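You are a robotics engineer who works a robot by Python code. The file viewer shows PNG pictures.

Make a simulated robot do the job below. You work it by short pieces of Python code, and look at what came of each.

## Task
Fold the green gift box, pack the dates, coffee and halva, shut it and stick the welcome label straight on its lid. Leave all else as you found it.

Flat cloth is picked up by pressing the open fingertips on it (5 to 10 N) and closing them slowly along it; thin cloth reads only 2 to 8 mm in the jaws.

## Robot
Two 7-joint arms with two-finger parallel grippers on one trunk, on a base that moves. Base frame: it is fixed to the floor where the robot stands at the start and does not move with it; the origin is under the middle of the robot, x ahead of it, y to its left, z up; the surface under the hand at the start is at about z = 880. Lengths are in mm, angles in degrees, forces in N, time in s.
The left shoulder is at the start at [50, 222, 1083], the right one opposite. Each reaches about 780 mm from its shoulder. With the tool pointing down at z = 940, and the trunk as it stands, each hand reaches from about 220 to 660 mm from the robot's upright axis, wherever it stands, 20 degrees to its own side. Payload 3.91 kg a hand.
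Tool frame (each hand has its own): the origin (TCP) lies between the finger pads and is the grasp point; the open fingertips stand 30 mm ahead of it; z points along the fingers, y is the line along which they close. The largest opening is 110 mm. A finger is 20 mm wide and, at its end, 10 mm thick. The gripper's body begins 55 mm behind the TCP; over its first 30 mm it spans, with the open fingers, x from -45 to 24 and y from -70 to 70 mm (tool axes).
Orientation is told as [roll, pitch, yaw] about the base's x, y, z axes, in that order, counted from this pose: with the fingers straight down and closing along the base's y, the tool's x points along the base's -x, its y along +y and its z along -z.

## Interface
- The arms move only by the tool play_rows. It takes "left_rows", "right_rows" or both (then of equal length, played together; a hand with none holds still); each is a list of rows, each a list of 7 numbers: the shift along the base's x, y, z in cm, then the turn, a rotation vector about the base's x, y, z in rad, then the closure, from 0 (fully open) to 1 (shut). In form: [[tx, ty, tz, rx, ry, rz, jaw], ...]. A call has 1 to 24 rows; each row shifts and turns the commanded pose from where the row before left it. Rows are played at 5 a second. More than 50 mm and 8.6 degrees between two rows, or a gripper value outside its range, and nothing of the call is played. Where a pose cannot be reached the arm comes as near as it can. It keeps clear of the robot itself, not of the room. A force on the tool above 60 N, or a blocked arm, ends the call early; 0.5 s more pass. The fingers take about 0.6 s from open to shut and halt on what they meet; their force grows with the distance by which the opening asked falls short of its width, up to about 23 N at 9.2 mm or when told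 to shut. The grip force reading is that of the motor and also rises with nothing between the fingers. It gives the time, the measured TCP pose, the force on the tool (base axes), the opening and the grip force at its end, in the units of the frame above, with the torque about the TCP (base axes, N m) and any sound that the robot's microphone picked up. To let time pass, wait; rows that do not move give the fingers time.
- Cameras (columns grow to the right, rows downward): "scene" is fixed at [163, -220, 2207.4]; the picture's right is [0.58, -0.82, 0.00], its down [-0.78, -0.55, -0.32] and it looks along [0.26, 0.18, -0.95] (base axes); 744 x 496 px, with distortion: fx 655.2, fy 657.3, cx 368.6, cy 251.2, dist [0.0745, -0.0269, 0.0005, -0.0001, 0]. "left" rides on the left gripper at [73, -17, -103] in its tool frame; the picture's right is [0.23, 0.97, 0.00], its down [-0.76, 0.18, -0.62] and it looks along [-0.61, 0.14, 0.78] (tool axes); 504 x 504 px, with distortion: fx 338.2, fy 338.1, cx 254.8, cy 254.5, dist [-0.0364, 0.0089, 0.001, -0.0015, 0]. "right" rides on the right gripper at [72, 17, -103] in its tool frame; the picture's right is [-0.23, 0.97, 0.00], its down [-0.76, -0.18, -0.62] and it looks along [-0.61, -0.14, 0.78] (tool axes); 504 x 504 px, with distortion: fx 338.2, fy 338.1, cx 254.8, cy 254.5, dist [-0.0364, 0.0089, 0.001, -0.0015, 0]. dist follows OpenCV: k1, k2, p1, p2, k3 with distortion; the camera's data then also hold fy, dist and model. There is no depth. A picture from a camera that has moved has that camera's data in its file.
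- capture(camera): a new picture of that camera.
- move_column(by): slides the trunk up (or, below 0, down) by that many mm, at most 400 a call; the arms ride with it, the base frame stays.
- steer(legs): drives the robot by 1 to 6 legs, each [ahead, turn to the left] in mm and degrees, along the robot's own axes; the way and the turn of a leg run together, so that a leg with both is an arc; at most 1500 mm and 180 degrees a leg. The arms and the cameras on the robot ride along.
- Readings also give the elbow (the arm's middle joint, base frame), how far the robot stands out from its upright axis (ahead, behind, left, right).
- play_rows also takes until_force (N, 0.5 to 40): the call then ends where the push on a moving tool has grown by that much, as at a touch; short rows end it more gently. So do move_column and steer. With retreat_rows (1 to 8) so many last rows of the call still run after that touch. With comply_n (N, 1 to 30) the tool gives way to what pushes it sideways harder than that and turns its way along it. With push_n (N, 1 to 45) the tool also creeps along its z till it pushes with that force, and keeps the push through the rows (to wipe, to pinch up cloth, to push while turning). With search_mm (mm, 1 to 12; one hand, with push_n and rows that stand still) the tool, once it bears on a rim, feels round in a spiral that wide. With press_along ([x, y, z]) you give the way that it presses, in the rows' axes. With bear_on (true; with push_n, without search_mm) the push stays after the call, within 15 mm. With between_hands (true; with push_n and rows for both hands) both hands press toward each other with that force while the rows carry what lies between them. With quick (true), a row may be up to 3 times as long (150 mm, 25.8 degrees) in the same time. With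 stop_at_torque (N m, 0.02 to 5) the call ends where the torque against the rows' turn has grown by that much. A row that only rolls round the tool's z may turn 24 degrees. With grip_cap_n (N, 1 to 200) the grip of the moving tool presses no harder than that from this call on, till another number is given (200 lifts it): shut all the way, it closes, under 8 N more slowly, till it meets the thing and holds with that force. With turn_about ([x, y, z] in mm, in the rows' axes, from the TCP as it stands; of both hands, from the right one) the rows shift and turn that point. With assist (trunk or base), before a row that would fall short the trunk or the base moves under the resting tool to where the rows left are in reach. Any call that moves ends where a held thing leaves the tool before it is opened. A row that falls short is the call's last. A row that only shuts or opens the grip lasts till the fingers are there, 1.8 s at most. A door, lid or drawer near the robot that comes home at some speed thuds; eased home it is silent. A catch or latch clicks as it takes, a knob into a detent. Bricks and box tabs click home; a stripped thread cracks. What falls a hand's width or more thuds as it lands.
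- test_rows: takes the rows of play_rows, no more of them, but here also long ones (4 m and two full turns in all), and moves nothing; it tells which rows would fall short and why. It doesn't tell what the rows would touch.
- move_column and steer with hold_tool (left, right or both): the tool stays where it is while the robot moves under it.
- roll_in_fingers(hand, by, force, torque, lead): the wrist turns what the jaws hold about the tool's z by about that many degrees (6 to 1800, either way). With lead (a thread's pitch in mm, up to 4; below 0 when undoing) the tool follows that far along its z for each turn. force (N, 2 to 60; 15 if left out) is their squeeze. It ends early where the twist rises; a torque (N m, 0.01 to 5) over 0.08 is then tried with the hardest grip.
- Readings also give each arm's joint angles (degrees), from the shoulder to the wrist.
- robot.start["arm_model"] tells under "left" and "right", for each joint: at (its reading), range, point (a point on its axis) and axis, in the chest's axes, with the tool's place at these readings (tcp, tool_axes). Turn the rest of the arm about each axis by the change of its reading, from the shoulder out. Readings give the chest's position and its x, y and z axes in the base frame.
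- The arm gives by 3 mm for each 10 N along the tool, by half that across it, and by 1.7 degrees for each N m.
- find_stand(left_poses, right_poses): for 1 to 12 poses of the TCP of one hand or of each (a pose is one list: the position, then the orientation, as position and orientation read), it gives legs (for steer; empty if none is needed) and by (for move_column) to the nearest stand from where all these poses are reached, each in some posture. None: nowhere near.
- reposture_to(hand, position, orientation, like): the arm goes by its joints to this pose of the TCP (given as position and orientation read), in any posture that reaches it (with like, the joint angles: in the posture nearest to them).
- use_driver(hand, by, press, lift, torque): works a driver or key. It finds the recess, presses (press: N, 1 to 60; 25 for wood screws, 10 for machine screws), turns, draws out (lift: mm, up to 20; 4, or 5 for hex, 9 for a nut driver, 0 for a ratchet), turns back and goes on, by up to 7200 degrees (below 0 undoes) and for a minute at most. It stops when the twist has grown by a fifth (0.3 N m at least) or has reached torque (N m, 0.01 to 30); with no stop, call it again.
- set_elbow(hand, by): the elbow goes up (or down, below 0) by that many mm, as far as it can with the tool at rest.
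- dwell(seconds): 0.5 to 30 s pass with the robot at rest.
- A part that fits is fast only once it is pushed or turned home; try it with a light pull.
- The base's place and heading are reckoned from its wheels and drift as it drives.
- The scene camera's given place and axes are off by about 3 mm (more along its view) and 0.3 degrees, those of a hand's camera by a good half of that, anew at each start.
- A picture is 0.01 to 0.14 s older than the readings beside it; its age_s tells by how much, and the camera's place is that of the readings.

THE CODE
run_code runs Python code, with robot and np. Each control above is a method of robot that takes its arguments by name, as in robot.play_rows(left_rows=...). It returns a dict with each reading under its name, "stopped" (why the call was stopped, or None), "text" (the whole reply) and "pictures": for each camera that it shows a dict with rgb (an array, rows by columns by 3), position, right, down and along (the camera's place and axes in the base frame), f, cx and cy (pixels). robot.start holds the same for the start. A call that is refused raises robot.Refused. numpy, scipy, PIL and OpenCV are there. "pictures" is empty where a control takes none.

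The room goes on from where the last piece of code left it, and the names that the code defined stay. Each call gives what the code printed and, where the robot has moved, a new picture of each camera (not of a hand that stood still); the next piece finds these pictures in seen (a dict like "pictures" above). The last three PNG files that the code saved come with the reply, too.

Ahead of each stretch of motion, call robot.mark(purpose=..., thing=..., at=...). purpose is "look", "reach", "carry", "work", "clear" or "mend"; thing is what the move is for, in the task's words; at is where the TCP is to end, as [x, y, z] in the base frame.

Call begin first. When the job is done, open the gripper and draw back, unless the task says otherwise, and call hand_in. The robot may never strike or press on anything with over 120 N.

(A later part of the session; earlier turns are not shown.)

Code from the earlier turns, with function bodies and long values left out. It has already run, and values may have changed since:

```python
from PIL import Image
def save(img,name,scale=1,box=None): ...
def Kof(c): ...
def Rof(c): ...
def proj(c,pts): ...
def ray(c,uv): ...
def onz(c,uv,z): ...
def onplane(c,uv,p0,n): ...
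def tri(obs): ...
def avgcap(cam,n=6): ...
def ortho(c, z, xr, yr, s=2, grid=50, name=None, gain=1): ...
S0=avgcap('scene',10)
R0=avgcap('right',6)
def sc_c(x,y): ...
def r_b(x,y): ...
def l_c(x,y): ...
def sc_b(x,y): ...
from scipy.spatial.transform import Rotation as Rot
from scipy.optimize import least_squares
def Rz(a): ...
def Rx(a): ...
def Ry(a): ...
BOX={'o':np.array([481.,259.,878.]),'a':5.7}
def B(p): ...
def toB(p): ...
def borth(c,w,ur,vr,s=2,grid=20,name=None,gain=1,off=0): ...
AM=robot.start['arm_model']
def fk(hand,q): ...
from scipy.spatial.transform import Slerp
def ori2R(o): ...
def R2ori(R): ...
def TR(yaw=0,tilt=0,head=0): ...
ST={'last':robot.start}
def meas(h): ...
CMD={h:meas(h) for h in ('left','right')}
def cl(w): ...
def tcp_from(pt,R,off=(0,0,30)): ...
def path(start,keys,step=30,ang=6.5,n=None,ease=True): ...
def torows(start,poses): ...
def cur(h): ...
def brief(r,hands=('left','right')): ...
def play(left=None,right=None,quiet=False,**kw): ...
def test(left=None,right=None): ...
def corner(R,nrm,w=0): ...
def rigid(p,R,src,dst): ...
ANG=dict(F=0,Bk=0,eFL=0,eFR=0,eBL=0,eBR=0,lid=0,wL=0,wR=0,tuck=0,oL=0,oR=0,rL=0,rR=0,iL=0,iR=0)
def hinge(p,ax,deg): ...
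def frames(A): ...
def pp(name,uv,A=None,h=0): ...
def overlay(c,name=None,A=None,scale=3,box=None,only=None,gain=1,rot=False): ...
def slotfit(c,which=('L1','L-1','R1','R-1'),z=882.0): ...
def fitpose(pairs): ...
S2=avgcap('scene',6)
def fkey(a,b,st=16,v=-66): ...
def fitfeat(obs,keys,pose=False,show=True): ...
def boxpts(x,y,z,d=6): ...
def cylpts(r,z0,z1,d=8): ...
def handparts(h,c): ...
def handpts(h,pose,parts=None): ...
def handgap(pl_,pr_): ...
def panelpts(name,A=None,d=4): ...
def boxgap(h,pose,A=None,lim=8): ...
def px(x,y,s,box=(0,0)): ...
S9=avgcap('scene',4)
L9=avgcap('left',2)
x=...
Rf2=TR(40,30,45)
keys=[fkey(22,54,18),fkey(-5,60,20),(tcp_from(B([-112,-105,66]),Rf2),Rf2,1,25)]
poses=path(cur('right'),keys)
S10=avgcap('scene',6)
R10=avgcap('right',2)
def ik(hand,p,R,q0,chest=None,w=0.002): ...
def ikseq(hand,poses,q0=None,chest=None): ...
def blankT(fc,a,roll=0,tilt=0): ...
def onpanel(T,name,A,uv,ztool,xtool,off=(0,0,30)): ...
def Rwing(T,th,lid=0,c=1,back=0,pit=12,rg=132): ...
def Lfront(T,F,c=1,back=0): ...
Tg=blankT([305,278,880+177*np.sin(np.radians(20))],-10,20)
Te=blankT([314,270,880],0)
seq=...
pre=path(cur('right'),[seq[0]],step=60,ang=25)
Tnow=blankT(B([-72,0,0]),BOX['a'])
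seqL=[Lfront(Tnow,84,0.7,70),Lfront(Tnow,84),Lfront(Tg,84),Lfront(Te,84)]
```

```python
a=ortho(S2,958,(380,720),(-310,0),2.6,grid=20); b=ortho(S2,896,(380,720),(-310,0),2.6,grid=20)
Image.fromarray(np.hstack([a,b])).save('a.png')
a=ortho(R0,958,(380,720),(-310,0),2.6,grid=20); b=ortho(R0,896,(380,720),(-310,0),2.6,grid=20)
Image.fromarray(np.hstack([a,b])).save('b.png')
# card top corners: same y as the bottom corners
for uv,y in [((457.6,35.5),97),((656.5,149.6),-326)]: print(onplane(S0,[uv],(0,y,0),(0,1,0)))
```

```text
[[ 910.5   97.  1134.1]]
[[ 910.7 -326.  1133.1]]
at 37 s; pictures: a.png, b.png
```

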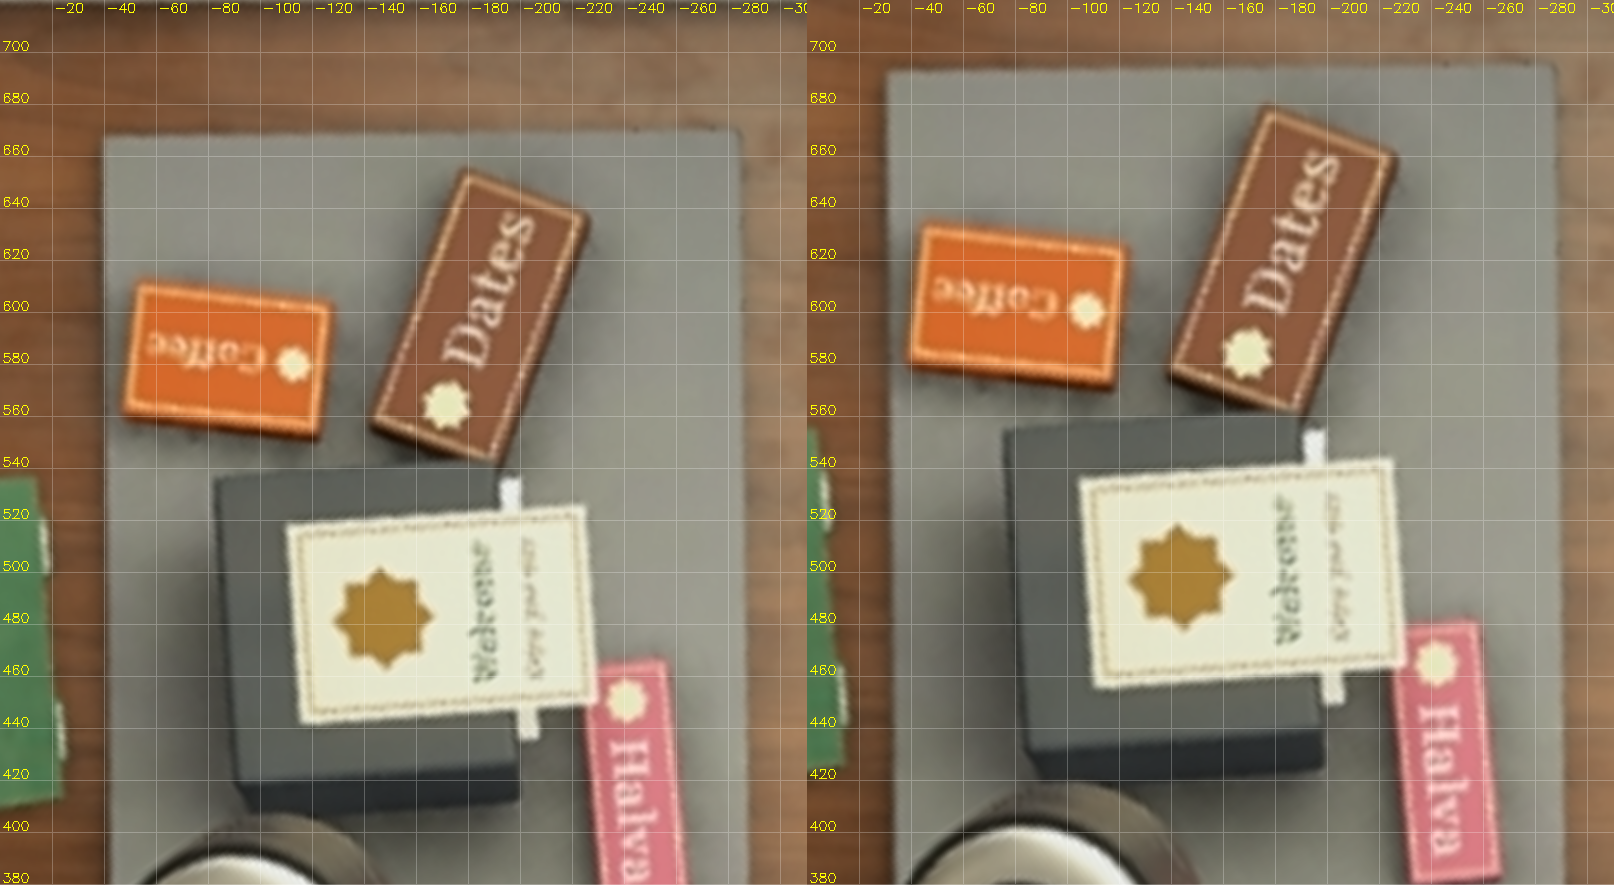

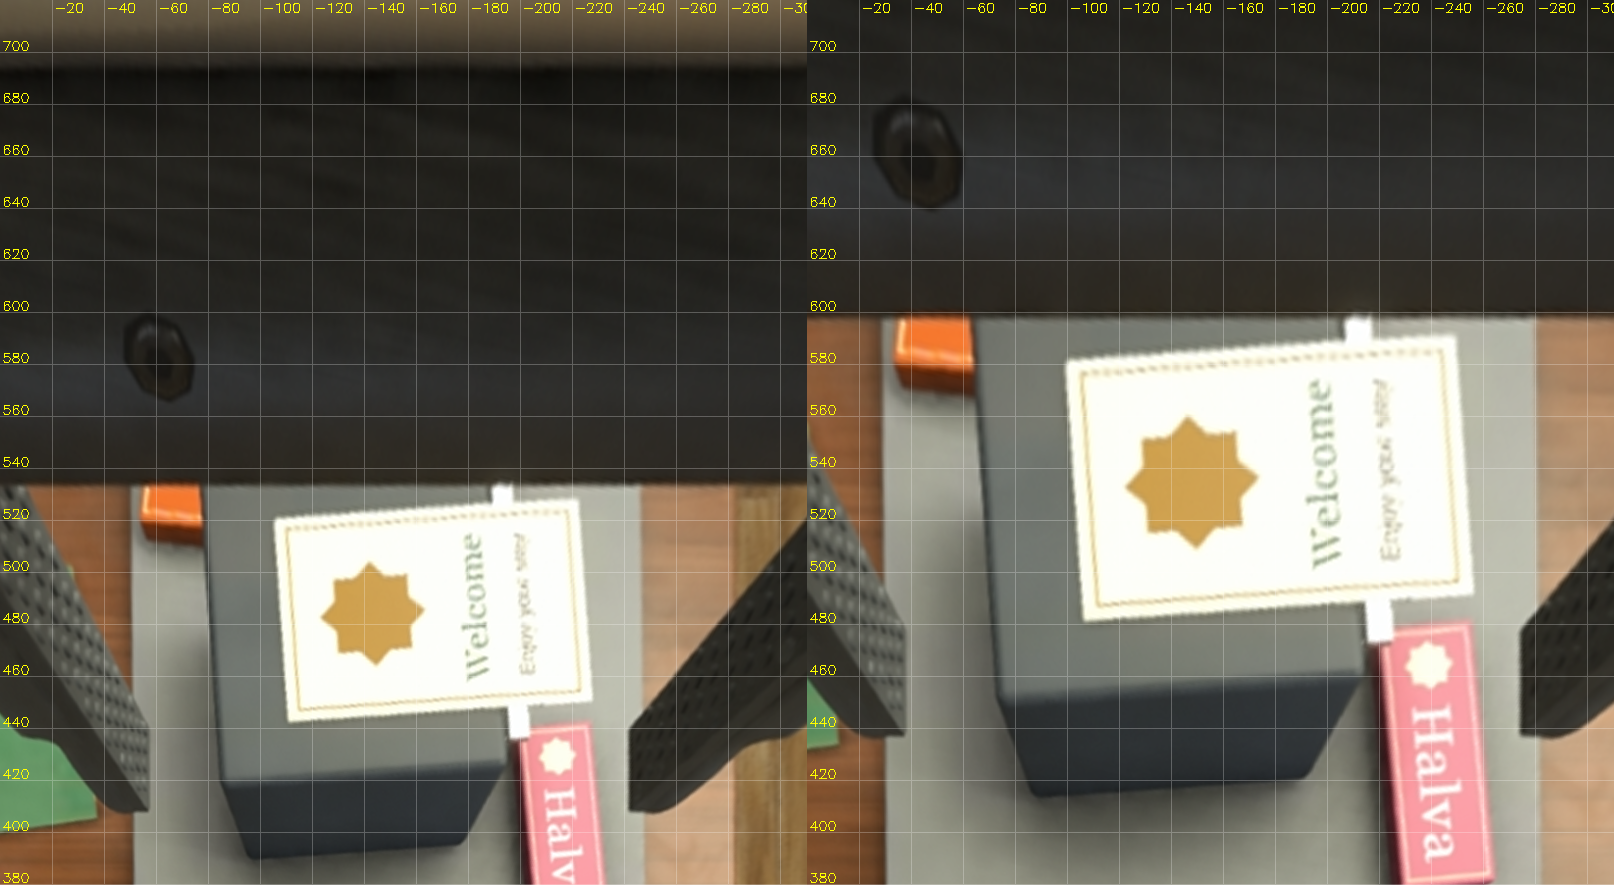

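```python
def sdbox(P,lo,hi):
    d=np.maximum(np.array(lo)-P,P-np.array(hi)); return np.linalg.norm(np.maximum(d,0),axis=1)+np.minimum(d.max(1),0)
def envgap(h,pose):
    P=np.vstack(list(handpts(h,pose).values()))
    st=sdbox(P,(417,-230,880),(548,-78,960)).min()
    tb=sdbox(P,(336,-345,800),(1000,680,880)).min()
    tr=sdbox(P,(355,-290,870),(700,-28,900)).min()
    n=np.array([-254,0,154.]); n/=np.linalg.norm(n); t=np.array([154,0,254.]); t/=np.linalg.norm(t)
    Q=np.c_[(P-[756,0,880])@n,P[:,1],(P-[756,0,880])@t]
    cd=sdbox(Q,(-150,-326,0),(0,97,297)).min()
    return dict(stand=round(st),table=round(tb),tray=round(tr),card=round(cd))
def checkpath(h,poses,A=None,lim=10):
    m={}
    for i,q in enumerate(poses):
        for k,v in envgap(h,q).items(): m[k]=min(m.get(k,1e9),v)
        g=boxgap(h,q,A,lim)[0]
        if g: print(i,g)
    print(h,len(poses),m)
preR=Rwing(Tg,0,c=0.5,back=95)
mid=Slerp([0,1],Rot.from_matrix([cur('right')[1],preR[1]]))([0.18,0.55]).as_matrix()
keysR=[(np.array([372,95,1010.]),mid[0],0.9),(np.array([465,45,1035.]),mid[1],0.7),preR]
pR=path(cur('right'),keysR,step=35,ang=7.8)
checkpath('right',pR)
pL0,RL0=meas('left')
g0=Lfront(Tnow,84,cl(32),72); g1=Lfront(Tnow,84,cl(32),0)
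midL=Slerp([0,1],Rot.from_matrix([RL0,g0[1]]))([0.15,0.7]).as_matrix()
CMD['left']=(pL0-[0,0,4],RL0)
keysL=[(pL0+[0,0,35],midL[0],cl(70)),(pL0+[-35,0,92],midL[1],cl(40)),g0]
pL=path(cur('left'),keysL,n=len(pR))
checkpath('left',pL)
print(min(handgap(a,b) for a,b in zip(pL,pR)))
test(left=pL,right=pR)
```

```text
right 19 {'stand': 24, 'table': 65, 'tray': 73, 'card': 142}
0 [('finger', 'base', 6.6)]
left 19 {'stand': 310, 'table': 7, 'tray': 286, 'card': 308}
(103.4, 'cam', 'body')
every row is in reach
at 37 s; pictures: scene
```

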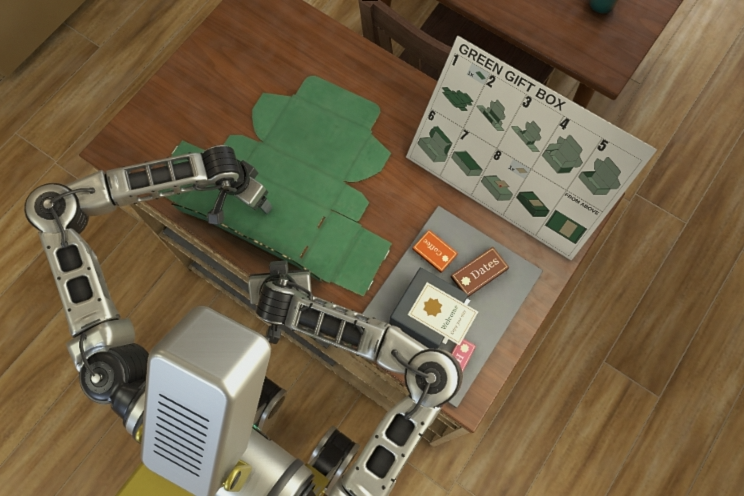

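```python
robot.mark(purpose='reach',thing='front wall and lid of the gift box',at=[float(x) for x in g1[0]])
r=play(pL,pR)
S11=avgcap('scene',4); L11=avgcap('left',2); R11=avgcap('right',2)
overlay(L11,'a.png',box=(0,0,504,340),scale=2.8)
```

```text
t 42.2 stopped: None
  left tcp [376.6 300.1 997.1] ori [-6.2, 0.3, 97.2] tipB [-82.5  51.   87.3] F [0.0, -0.3, 0.0] T [-0.03, 0.0, 0.02] w 32.0 g 0.1 err [-0.6  1.1 -3.7]
     q [126.7, 70.3, -110.6, 118.9, -77.6, 92.8, -35.7] elb [149.2, 495.4, 1144.6]
  right tcp [ 566.9   21.9 1015.4] ori [-70.5, -4.1, -179.0] tipB [  69.7 -221.   125.4] F [-0.5, 0.7, 0.2] T [0.01, 0.01, -0.02] w 55.0 g 0.0 err [ 0.6  0.9 -1.5]
     q [77.4, 19.4, -64.2, 59.4, 130.0, -64.4, -151.5] elb [330.6, -303.0, 1027.0]
  >> left joints allow a turn about the tool's z of: [130.0, -210.0]
  >> right joints allow a turn about the tool's z of: [330.0, -20.0]
  chest [-0.3, -0.3, 1080.8]
at 42 s; pictures: scene, right, left, a.png
```

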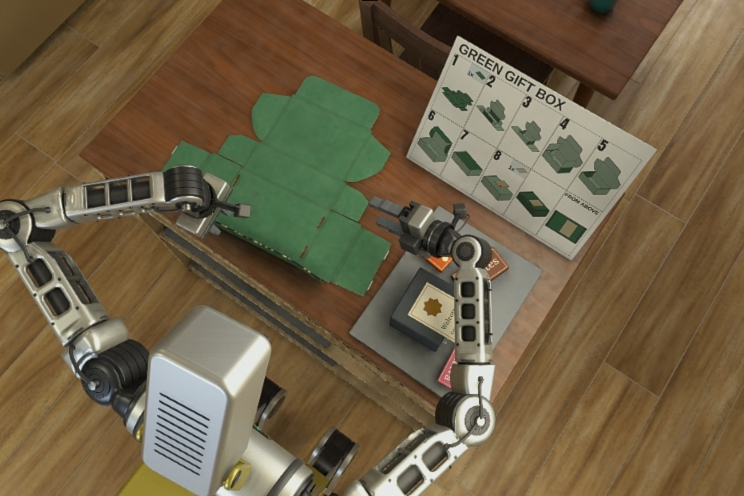

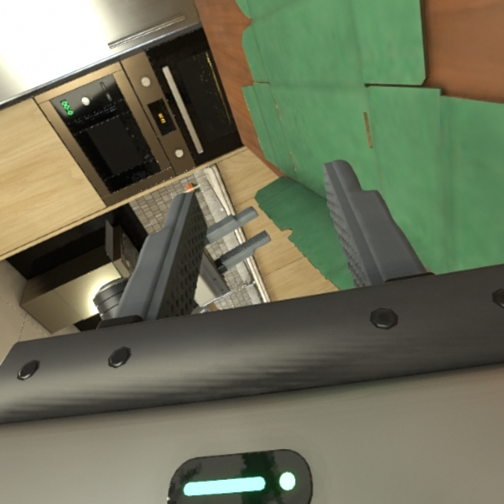

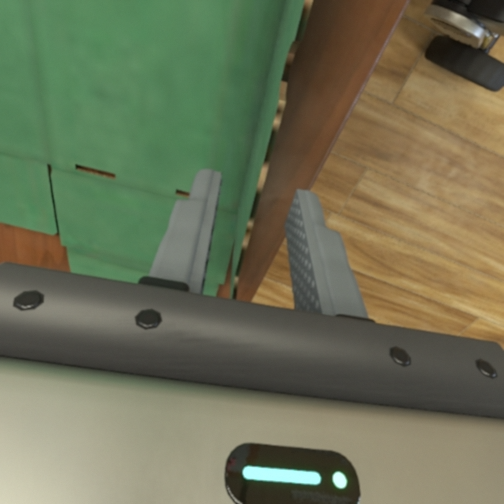

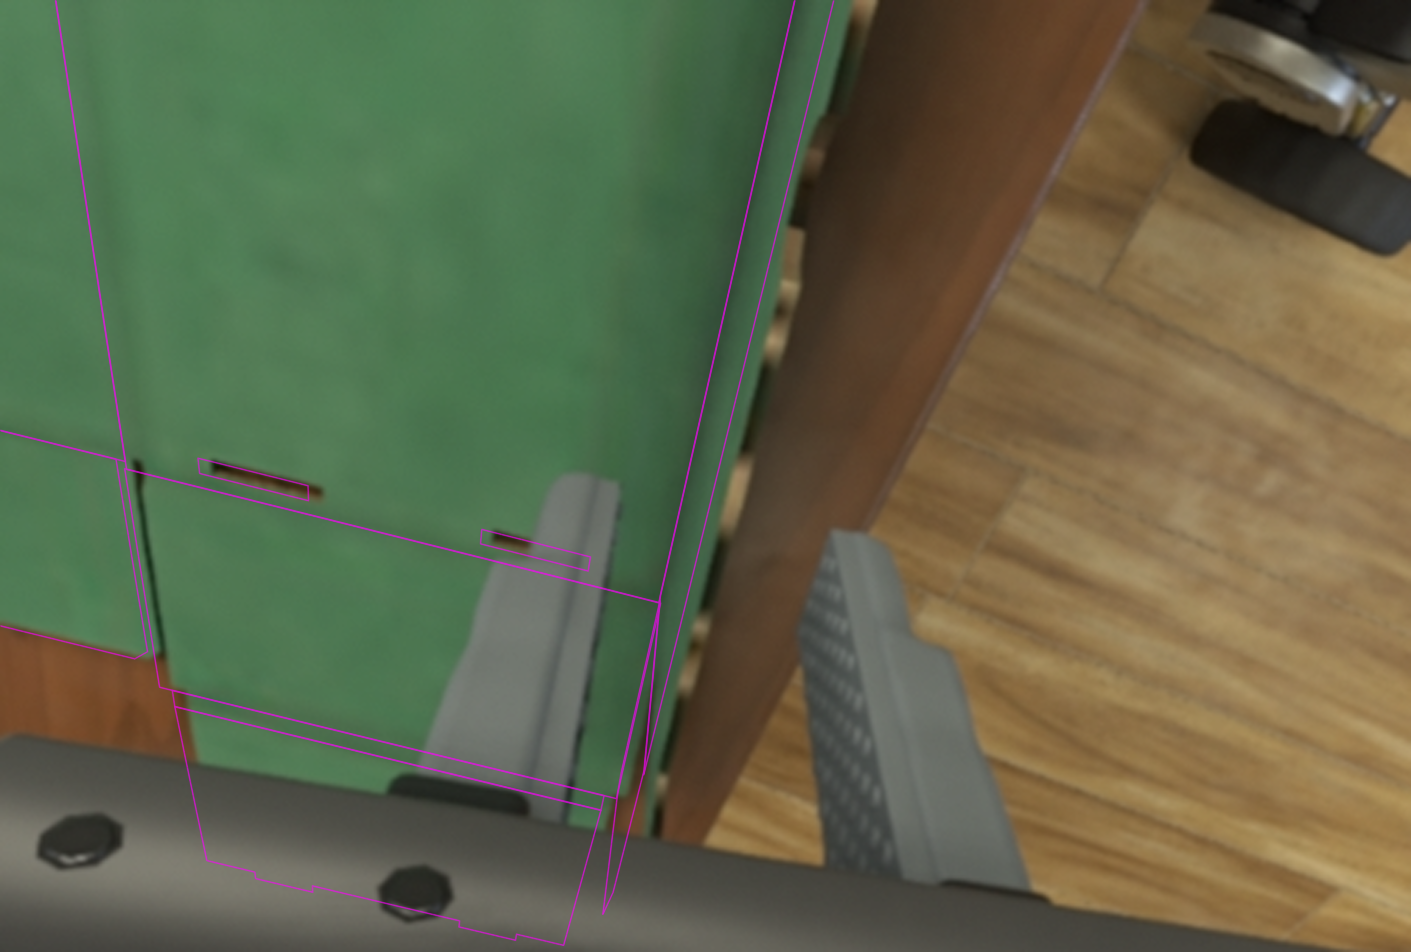

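```python
CMD['left']=meas('left'); CMD['right']=meas('right')
def foldT(th):
    s=np.clip(th/80,0,1); s=s*s*(3-2*s)
    ro=20*(1-s)
    return blankT([305+9*s,278-8*s,880+177*np.sin(np.radians(ro))+4*(1-s)],-10*(1-s),ro)
seq=[Rwing(Tg,0)]+[Rwing(foldT(t),t) for t in range(8,145,8)]
test(right=seq)
ikseq('right',seq[::2])
```

```text
right hand would fall short: row 5, 6, 7, 8, 9, 10, 11, 12, 13, 14, 15, 16, 17, 18, 19 (row 5: joint 7 at its end (1 is at the shoulder); short by 5.0 mm and 5.0 degrees; another posture of the arm reaches the last pose; with assist the robot looks for a place from which the rows are in reach)
[  76.    7.  -67.   52.  127.  -58. -153.] err 0.0 elb [ 341. -241. 1018.] wr [ 571.  -68. 1049.]
[  80.    4.  -66.   49.  125.  -61. -166.] err 0.0 elb [ 345. -223. 1037.] wr [ 573.  -52. 1082.]
[  68.   -5.  -35.   54.   90.  -72. -172.] err 11.2 elb [ 329. -184.  985.] wr [ 557.  -41. 1090.]
[  65.    2.  -45.   71.   90.  -61. -172.] err 41.7 elb [ 326. -219.  969.] wr [ 512.  -35. 1093.]
[  70.   13.  -63.   87.   90.  -40. -172.] err 61.6 elb [ 329. -271.  990.] wr [ 461.  -31. 1081.]
[  90.   21.  -95.   97.   90.   -8. -172.] err 56.3 elb [ 335. -308. 1081.] wr [ 420.  -33. 1058.]
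[ 114.   13. -126.   94.   61.   27. -140.] err 0.0 elb [ 322. -271. 1192.] wr [ 440.  -44. 1058.]
[ 100.   22. -107.  105.   51.    6. -160.] err 0.0 elb [ 330. -316. 1122.] wr [ 392.  -44. 1047.]
[  83.   25.  -94.  114.   32.   -9. -169.] err 0.0 elb [ 325. -331. 1044.] wr [ 349.  -44. 1022.]
[  72.   26.  -91.  119.    9.  -15. -172.] err 0.0 elb [ 313. -333.  993.] wr [315. -44. 987.]
at 42 s; pictures: scene
```

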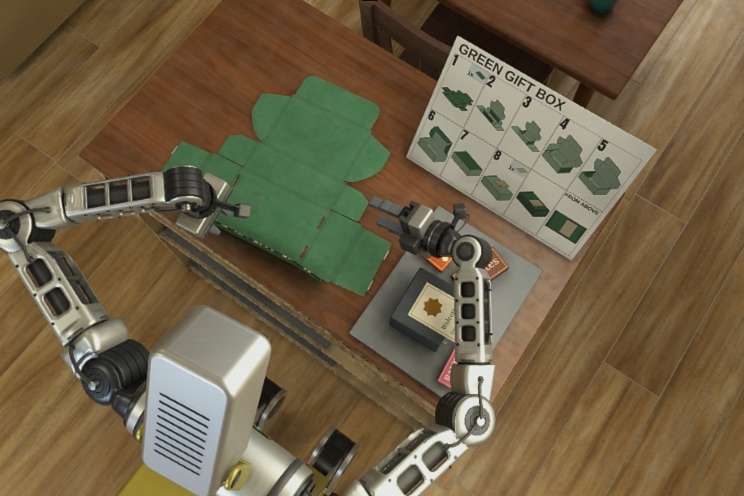

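```python
q0=np.array(ST['last']['right_joint angles']); ch=np.array(ST['last']['chest position'])
for qs in ([108,13,-132,58,25,57,-7],[100,20,-115,58,8,57,-12]):
    q1,e,el,wr=ik('right',preR[0],preR[1],np.array(qs,float)); print(q1,e,el,wr)
    for s in np.linspace(0,1,9):
        p,R,pts=fk('right',q0+(q1-q0)*s); print((p+ch).round(0),(pts[3]+ch).round(0),(pts[5]+ch).round(0),envgap('right',(p+ch,R,0.5)))
```

```text
[ 109.1   15.  -132.1   59.1   25.1   58.2   -6.6] 0.00034755959693521556 [ 329.4 -285.1 1163.5] [ 574.9 -157.8 1080.5]
[ 567.   22. 1015.] [ 331. -304. 1027.] [ 574. -157. 1078.] {'stand': 23, 'table': 90, 'tray': 72, 'card': 141}
[622.  21. 990.] [ 335. -301. 1043.] [ 572. -139. 1079.] {'stand': 21, 'table': 62, 'tray': 58, 'card': 122}
[670.  10. 991.] [ 338. -297. 1060.] [ 570. -126. 1078.] {'stand': 32, 'table': 64, 'tray': 54, 'card': 95}
[ 702.    2. 1015.] [ 339. -294. 1077.] [ 568. -118. 1076.] {'stand': 45, 'table': 88, 'tray': 69, 'card': 75}
[ 711.    7. 1049.] [ 340. -292. 1094.] [ 568. -116. 1074.] {'stand': 61, 'table': 107, 'tray': 89, 'card': 81}
[ 695.   23. 1075.] [ 339. -289. 1112.] [ 568. -119. 1072.] {'stand': 62, 'table': 123, 'tray': 104, 'card': 108}
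[ 659.   41. 1079.] [ 337. -288. 1129.] [ 570. -127. 1072.] {'stand': 59, 'table': 125, 'tray': 105, 'card': 133}
[ 613.   45. 1056.] [ 334. -286. 1146.] [ 572. -140. 1075.] {'stand': 44, 'table': 113, 'tray': 95, 'card': 138}
[ 566.   21. 1017.] [ 329. -285. 1164.] [ 575. -158. 1080.] {'stand': 24, 'table': 91, 'tray': 73, 'card': 142}
[ 103.7   18.7 -118.9   59.1    9.5   56.2    1. ] 0.002209262235157604 [ 331.4 -301.4 1139.3] [ 574.9 -157.8 1080.4]
[ 567.   22. 1015.] [ 331. -304. 1027.] [ 574. -157. 1078.] {'stand': 23, 'table': 90, 'tray': 72, 'card': 141}
[626.  14. 991.] [ 334. -303. 1041.] [ 573. -145. 1080.] {'stand': 19, 'table': 63, 'tray': 56, 'card': 121}
[678.  -4. 996.] [ 336. -302. 1055.] [ 571. -137. 1080.] {'stand': 35, 'table': 69, 'tray': 55, 'card': 90}
[ 711.  -16. 1025.] [ 337. -301. 1069.] [ 571. -132. 1079.] {'stand': 51, 'table': 96, 'tray': 76, 'card': 72}
[ 718.  -12. 1063.] [ 338. -301. 1083.] [ 570. -130. 1079.] {'stand': 68, 'table': 119, 'tray': 99, 'card': 82}
[ 700.    7. 1091.] [ 337. -301. 1097.] [ 571. -132. 1078.] {'stand': 65, 'table': 135, 'tray': 115, 'card': 111}
[ 662.   29. 1093.] [ 336. -301. 1111.] [ 572. -137. 1078.] {'stand': 64, 'table': 136, 'tray': 116, 'card': 136}
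[ 614.   39. 1065.] [ 334. -301. 1125.] [ 573. -146. 1078.] {'stand': 49, 'table': 121, 'tray': 102, 'card': 140}
[ 566.   21. 1017.] [ 331. -301. 1139.] [ 575. -158. 1080.] {'stand': 24, 'table': 91, 'tray': 73, 'card': 142}
at 42 s; pictures: none, as the robot has not moved
```

```python
robot.mark(purpose='reach',thing="lid's wing of the gift box",at=[float(x) for x in preR[0]])
r=robot.reposture_to(hand='right',position=[float(x) for x in preR[0]],orientation=[float(x) for x in R2ori(preR[1])],like=[109,15,-132,59,25,58,-7]); ST['last']=r
CMD['right']=meas('right'); brief(r,('right',))
test(right=seq)
BOX['o'][:2]+=Rz(BOX['a'])[:2,:2]@np.array([-3.2,0])
Tnow=blankT(B([-72,0,0]),BOX['a'])
g1=Lfront(Tnow,83,cl(26),0)
robot.mark(purpose='reach',thing='front wall of the gift box',at=[float(x) for x in g1[0]])
pL=path(cur('left'),[g1],step=22)
r=play(left=pL+[(g1[0],g1[1],1.0)]*2)
```

```text
t 45.9 stopped: None
  right tcp [ 565.8   21.2 1018.1] ori [-70.7, -3.8, -178.7] tipB [  68.4 -221.5  128.2] F [0.0, 0.0, -0.4] T [-0.02, 0.03, 0.01] w 55.0 g 0.0 err [0. 0. 0.]
     q [108.0, 15.7, -130.1, 59.2, 22.9, 57.7, -6.1] elb [327.0, -289.7, 1162.1]
  chest [-0.2, 0.2, 1082.6]
every row is in reach
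t 47.8 stopped: None
  left tcp [378.7 298.1 929.3] ori [-7.2, -0.3, 97.3] tipB [-76.9  49.1  19.5] F [0.2, 0.1, 1.6] T [-0.03, -0.07, 0.04] w 2.8 g 23.2 err [-1.9 -1.3  0.2]
     q [118.9, 71.5, -115.8, 122.8, -87.7, 82.8, -33.2] elb [151.9, 497.3, 1132.4]
  >> left joints allow a turn about the tool's z of: [130.0, -200.0]
  chest [0.3, 0.2, 1085.2]
at 48 s; pictures: scene, left
```

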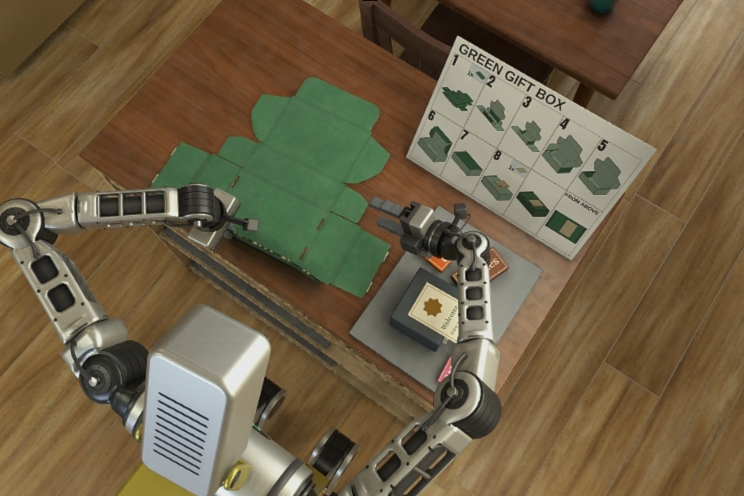

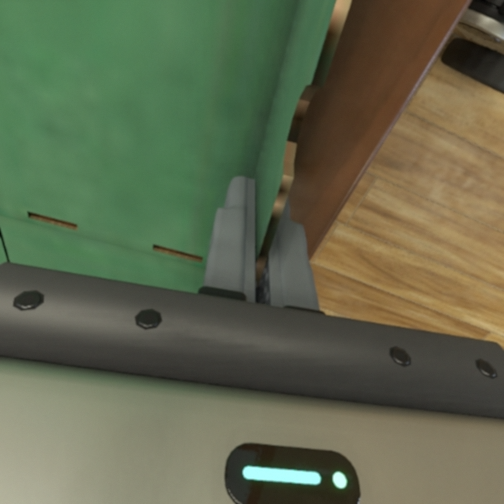

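```python
L12=avgcap('left',2); S12=avgcap('scene',4)
o=slotfit(L12,('L1','L-1'),z=882)+slotfit(S12,('R1','R-1')); print(o)
pairs=[(a[1]+([0,0] if a[0][0]=='L' else [-1.5,2]),a[2]) for a in o if 22<a[3]<34]
x,res=fitpose(pairs); print(x,res)
BOX['o'][:2]=x[:2]; BOX['a']=x[2]
BOX['T']=None
def Tbox():
    if BOX['T'] is not None: return BOX['T']
    T=np.eye(4); T[:3,:3]=Rz(BOX['a']); T[:3,3]=BOX['o']; return T
def B(p): T=Tbox(); return np.array(p,float)@T[:3,:3].T+T[:3,3]
def toB(p): T=Tbox(); return (np.array(p,float)-T[:3,3])@T[:3,:3]
def H4(p,R): T=np.eye(4); T[:3,:3]=R; T[:3,3]=p; return T
CMD['left']=meas('left')
GL=np.linalg.inv(Tbox())@H4(*meas('left'))   # left tool in box frame
def Lhold(T,c=1): M=T@GL; return (M[:3,3],M[:3,:3],c)
T0=Tbox(); fc0=B([-72,0,0]); a0=BOX['a']
def carryT(s):
    ro=20*np.clip((s-0.0)/1.0,0,1)
    return blankT([fc0[0]+(305-fc0[0])*s,fc0[1]+(278-fc0[1])*s,880+177*np.sin(np.radians(ro))+4*min(1,s*3)],a0+(-10-a0)*s**1.3,ro)
ss=np.array([.05,.16,.3,.45,.6,.74,.86,.95,1])
pL=[Lhold(carryT(s)) for s in ss]
for s in ss[::2]:
    BOX['T']=carryT(s); print(s,boxgap('right',cur('right'),lim=30)[0],B([255,-165,0]).round(0),B([340,-97,0]).round(0))
BOX['T']=None
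test(left=pL)
robot.mark(purpose='carry',thing='green gift box',at=[float(x) for x in pL[-1][0]])
r=play(left=pL)
BOX['T']=H4(*meas('left'))@np.linalg.inv(GL)
S13=avgcap('scene',4); R13=avgcap('right',2)
overlay(S13,'a.png',box=(130,60,450,330),scale=4)
overlay(R13,'b.png',box=(0,0,504,340),scale=2.8)
```

```text
[('L1', array([483. , 368.3]), (37.5, 106.5), np.float64(28.75), np.float64(5.25)), ('L-1', array([410.4, 359.1]), (-37.5, 106.5), np.float64(29.0), np.float64(5.25)), ('R1', array([514.4, 156.6]), (37.5, -106.5), np.float64(28.25), np.float64(7.5)), ('R-1', array([440.4, 146.8]), (-37.5, -106.5), np.float64(29.5), np.float64(8.0))]
[461.3 258.7   7.9] [ 0.9  1.  -0.8 -0.   0.1 -0.2 -0.2 -0.7]
0.05 [] [731. 129. 887.] [807. 208. 885.]
0.3 [] [702. 117. 919.] [782. 191. 912.]
0.6 [] [662.  97. 955.] [749. 162. 941.]
0.86 [] [623.  79. 985.] [715. 133. 965.]
1.0 [] [ 600.   69. 1001.] [695. 117. 978.]
every row is in reach
t 50.1 stopped: None
  left tcp [311.3 342.  973.6] ori [-7.3, 19.9, 79.5] tipB [-136.8   92.2   65.6] F [0.8, 0.5, -0.5] T [0.18, -0.05, 0.03] w 2.8 g 22.7 err [-0.4  0.  -0.1]
     q [123.9, 95.6, -108.0, 121.8, -67.7, 91.6, -69.3] elb [45.4, 522.1, 1076.8]
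  >> left joints allow a turn about the tool's z of: [100.0, -240.0]
  chest [0.4, 0.2, 1085.2]
at 50 s; pictures: scene, left, a.png, b.png
```

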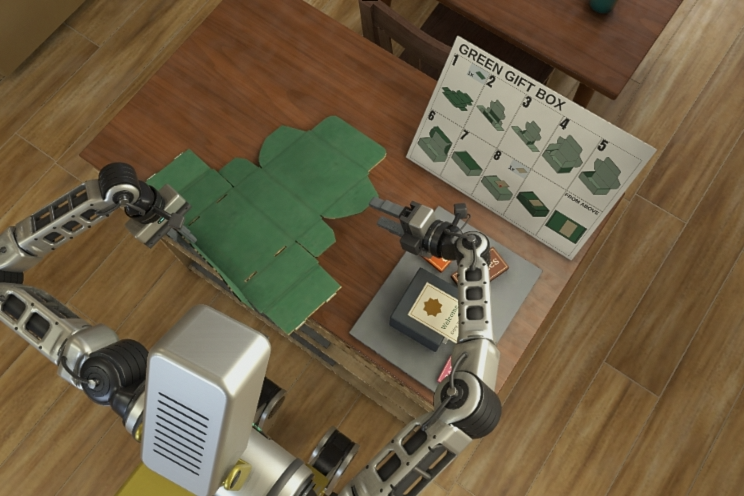

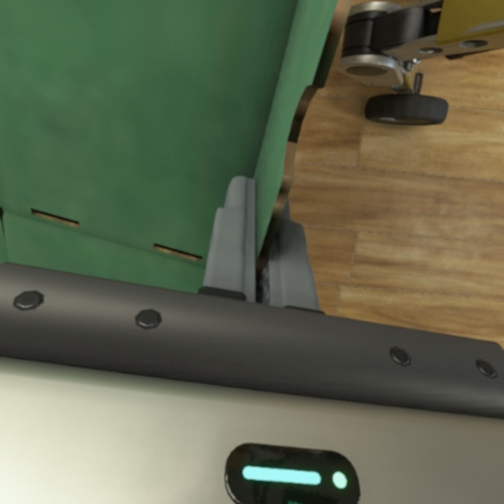

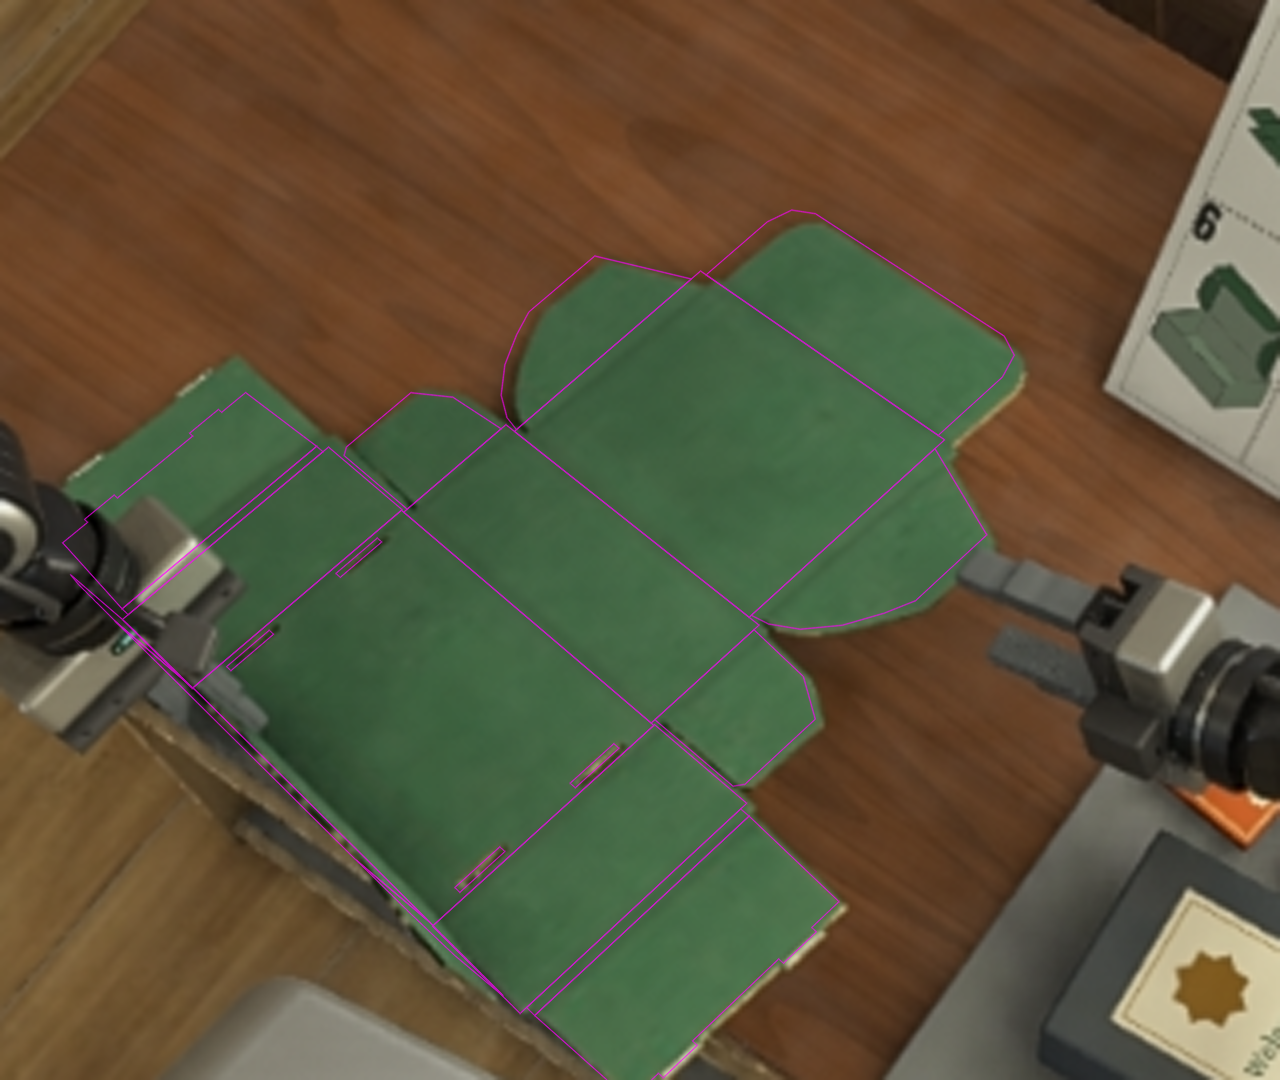

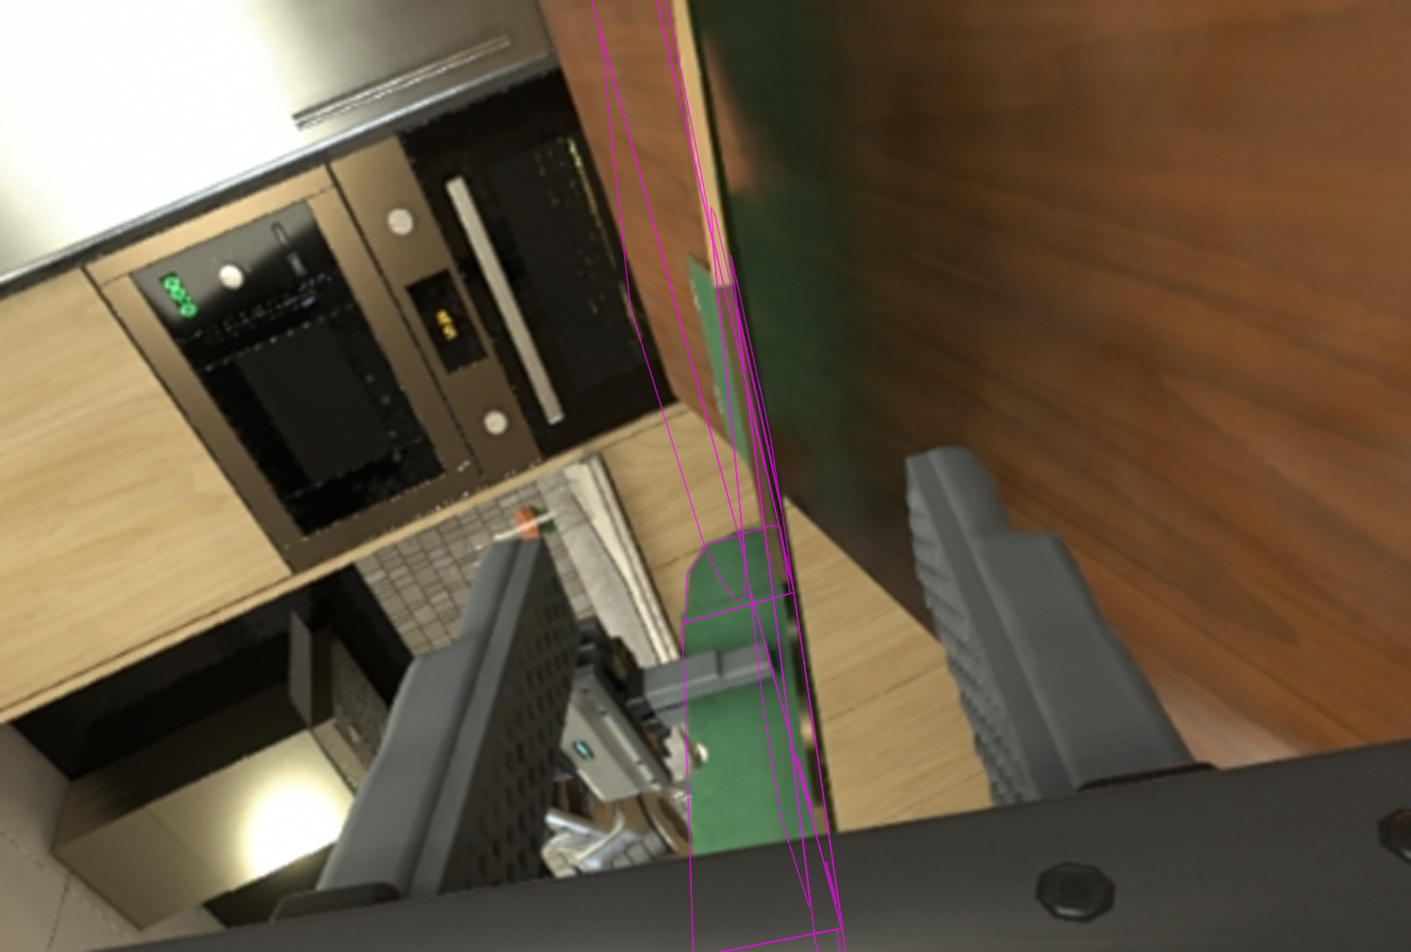

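```python
Tn=BOX['T']
gR=Rwing(Tn,-1.5,c=cl(40))
print(gR[0],R2ori(gR[1]),envgap('right',gR),boxgap('right',gR,dict(ANG,Bk=-2),lim=10))
pR=path(cur('right'),[gR],step=24)
robot.mark(purpose='reach',thing="lid's wing of the gift box",at=[float(x) for x in gR[0]])
r=play(right=pR+[(gR[0],gR[1],cl(12)),(gR[0],gR[1],1.0),(gR[0],gR[1],1.0)])
brief(r,('left',))
S14=avgcap('scene',6); R14=avgcap('right',2); L14=avgcap('left',2)
overlay(S14,'a.png',box=(130,60,450,330),scale=4,A=dict(ANG,Bk=-1.5))
overlay(R14,'b.png',box=(0,0,504,340),scale=2.8,A=dict(ANG,Bk=-1.5))
```

```text
[561.6 109.6 985.8] [ -70.5   -5.6 -179.2] {'stand': 40, 'table': 62, 'tray': 63, 'card': 130} ([], {})
t 52.5 stopped: None
  right tcp [562.3 109.9 984.3] ori [-69.9, -5.7, -179.1] tipB [204.5 -98.1  -4.3] F [-0.2, 0.5, 0.0] T [0.01, 0.02, 0.01] w 2.3 g 23.1 err [ 0.7  0.3 -1.5]
     q [100.7, 4.4, -124.5, 51.3, 19.3, 51.2, -1.4] elb [346.9, -227.2, 1128.3]
  >> right joints allow a turn about the tool's z of: [180.0, -190.0]
  chest [-1.1, -0.5, 1083.6]
t 52.5 stopped: None
  left tcp [311.3 342.1 973.5] ori [-7.3, 20.0, 79.5] tipB [-72.7  50.5  19.5] F [0.0, 0.6, -0.1] T [0.12, -0.01, 0.01] w 2.8 g 23.0 err [-0.4  0.1 -0.2]
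     q [124.0, 95.5, -107.9, 121.6, -67.4, 91.8, -69.3] elb [45.4, 522.1, 1076.8]
  >> right joints allow a turn about the tool's z of: [180.0, -190.0]
  chest [-1.1, -0.5, 1083.6]
at 53 s; pictures: scene, right, a.png, b.png
```

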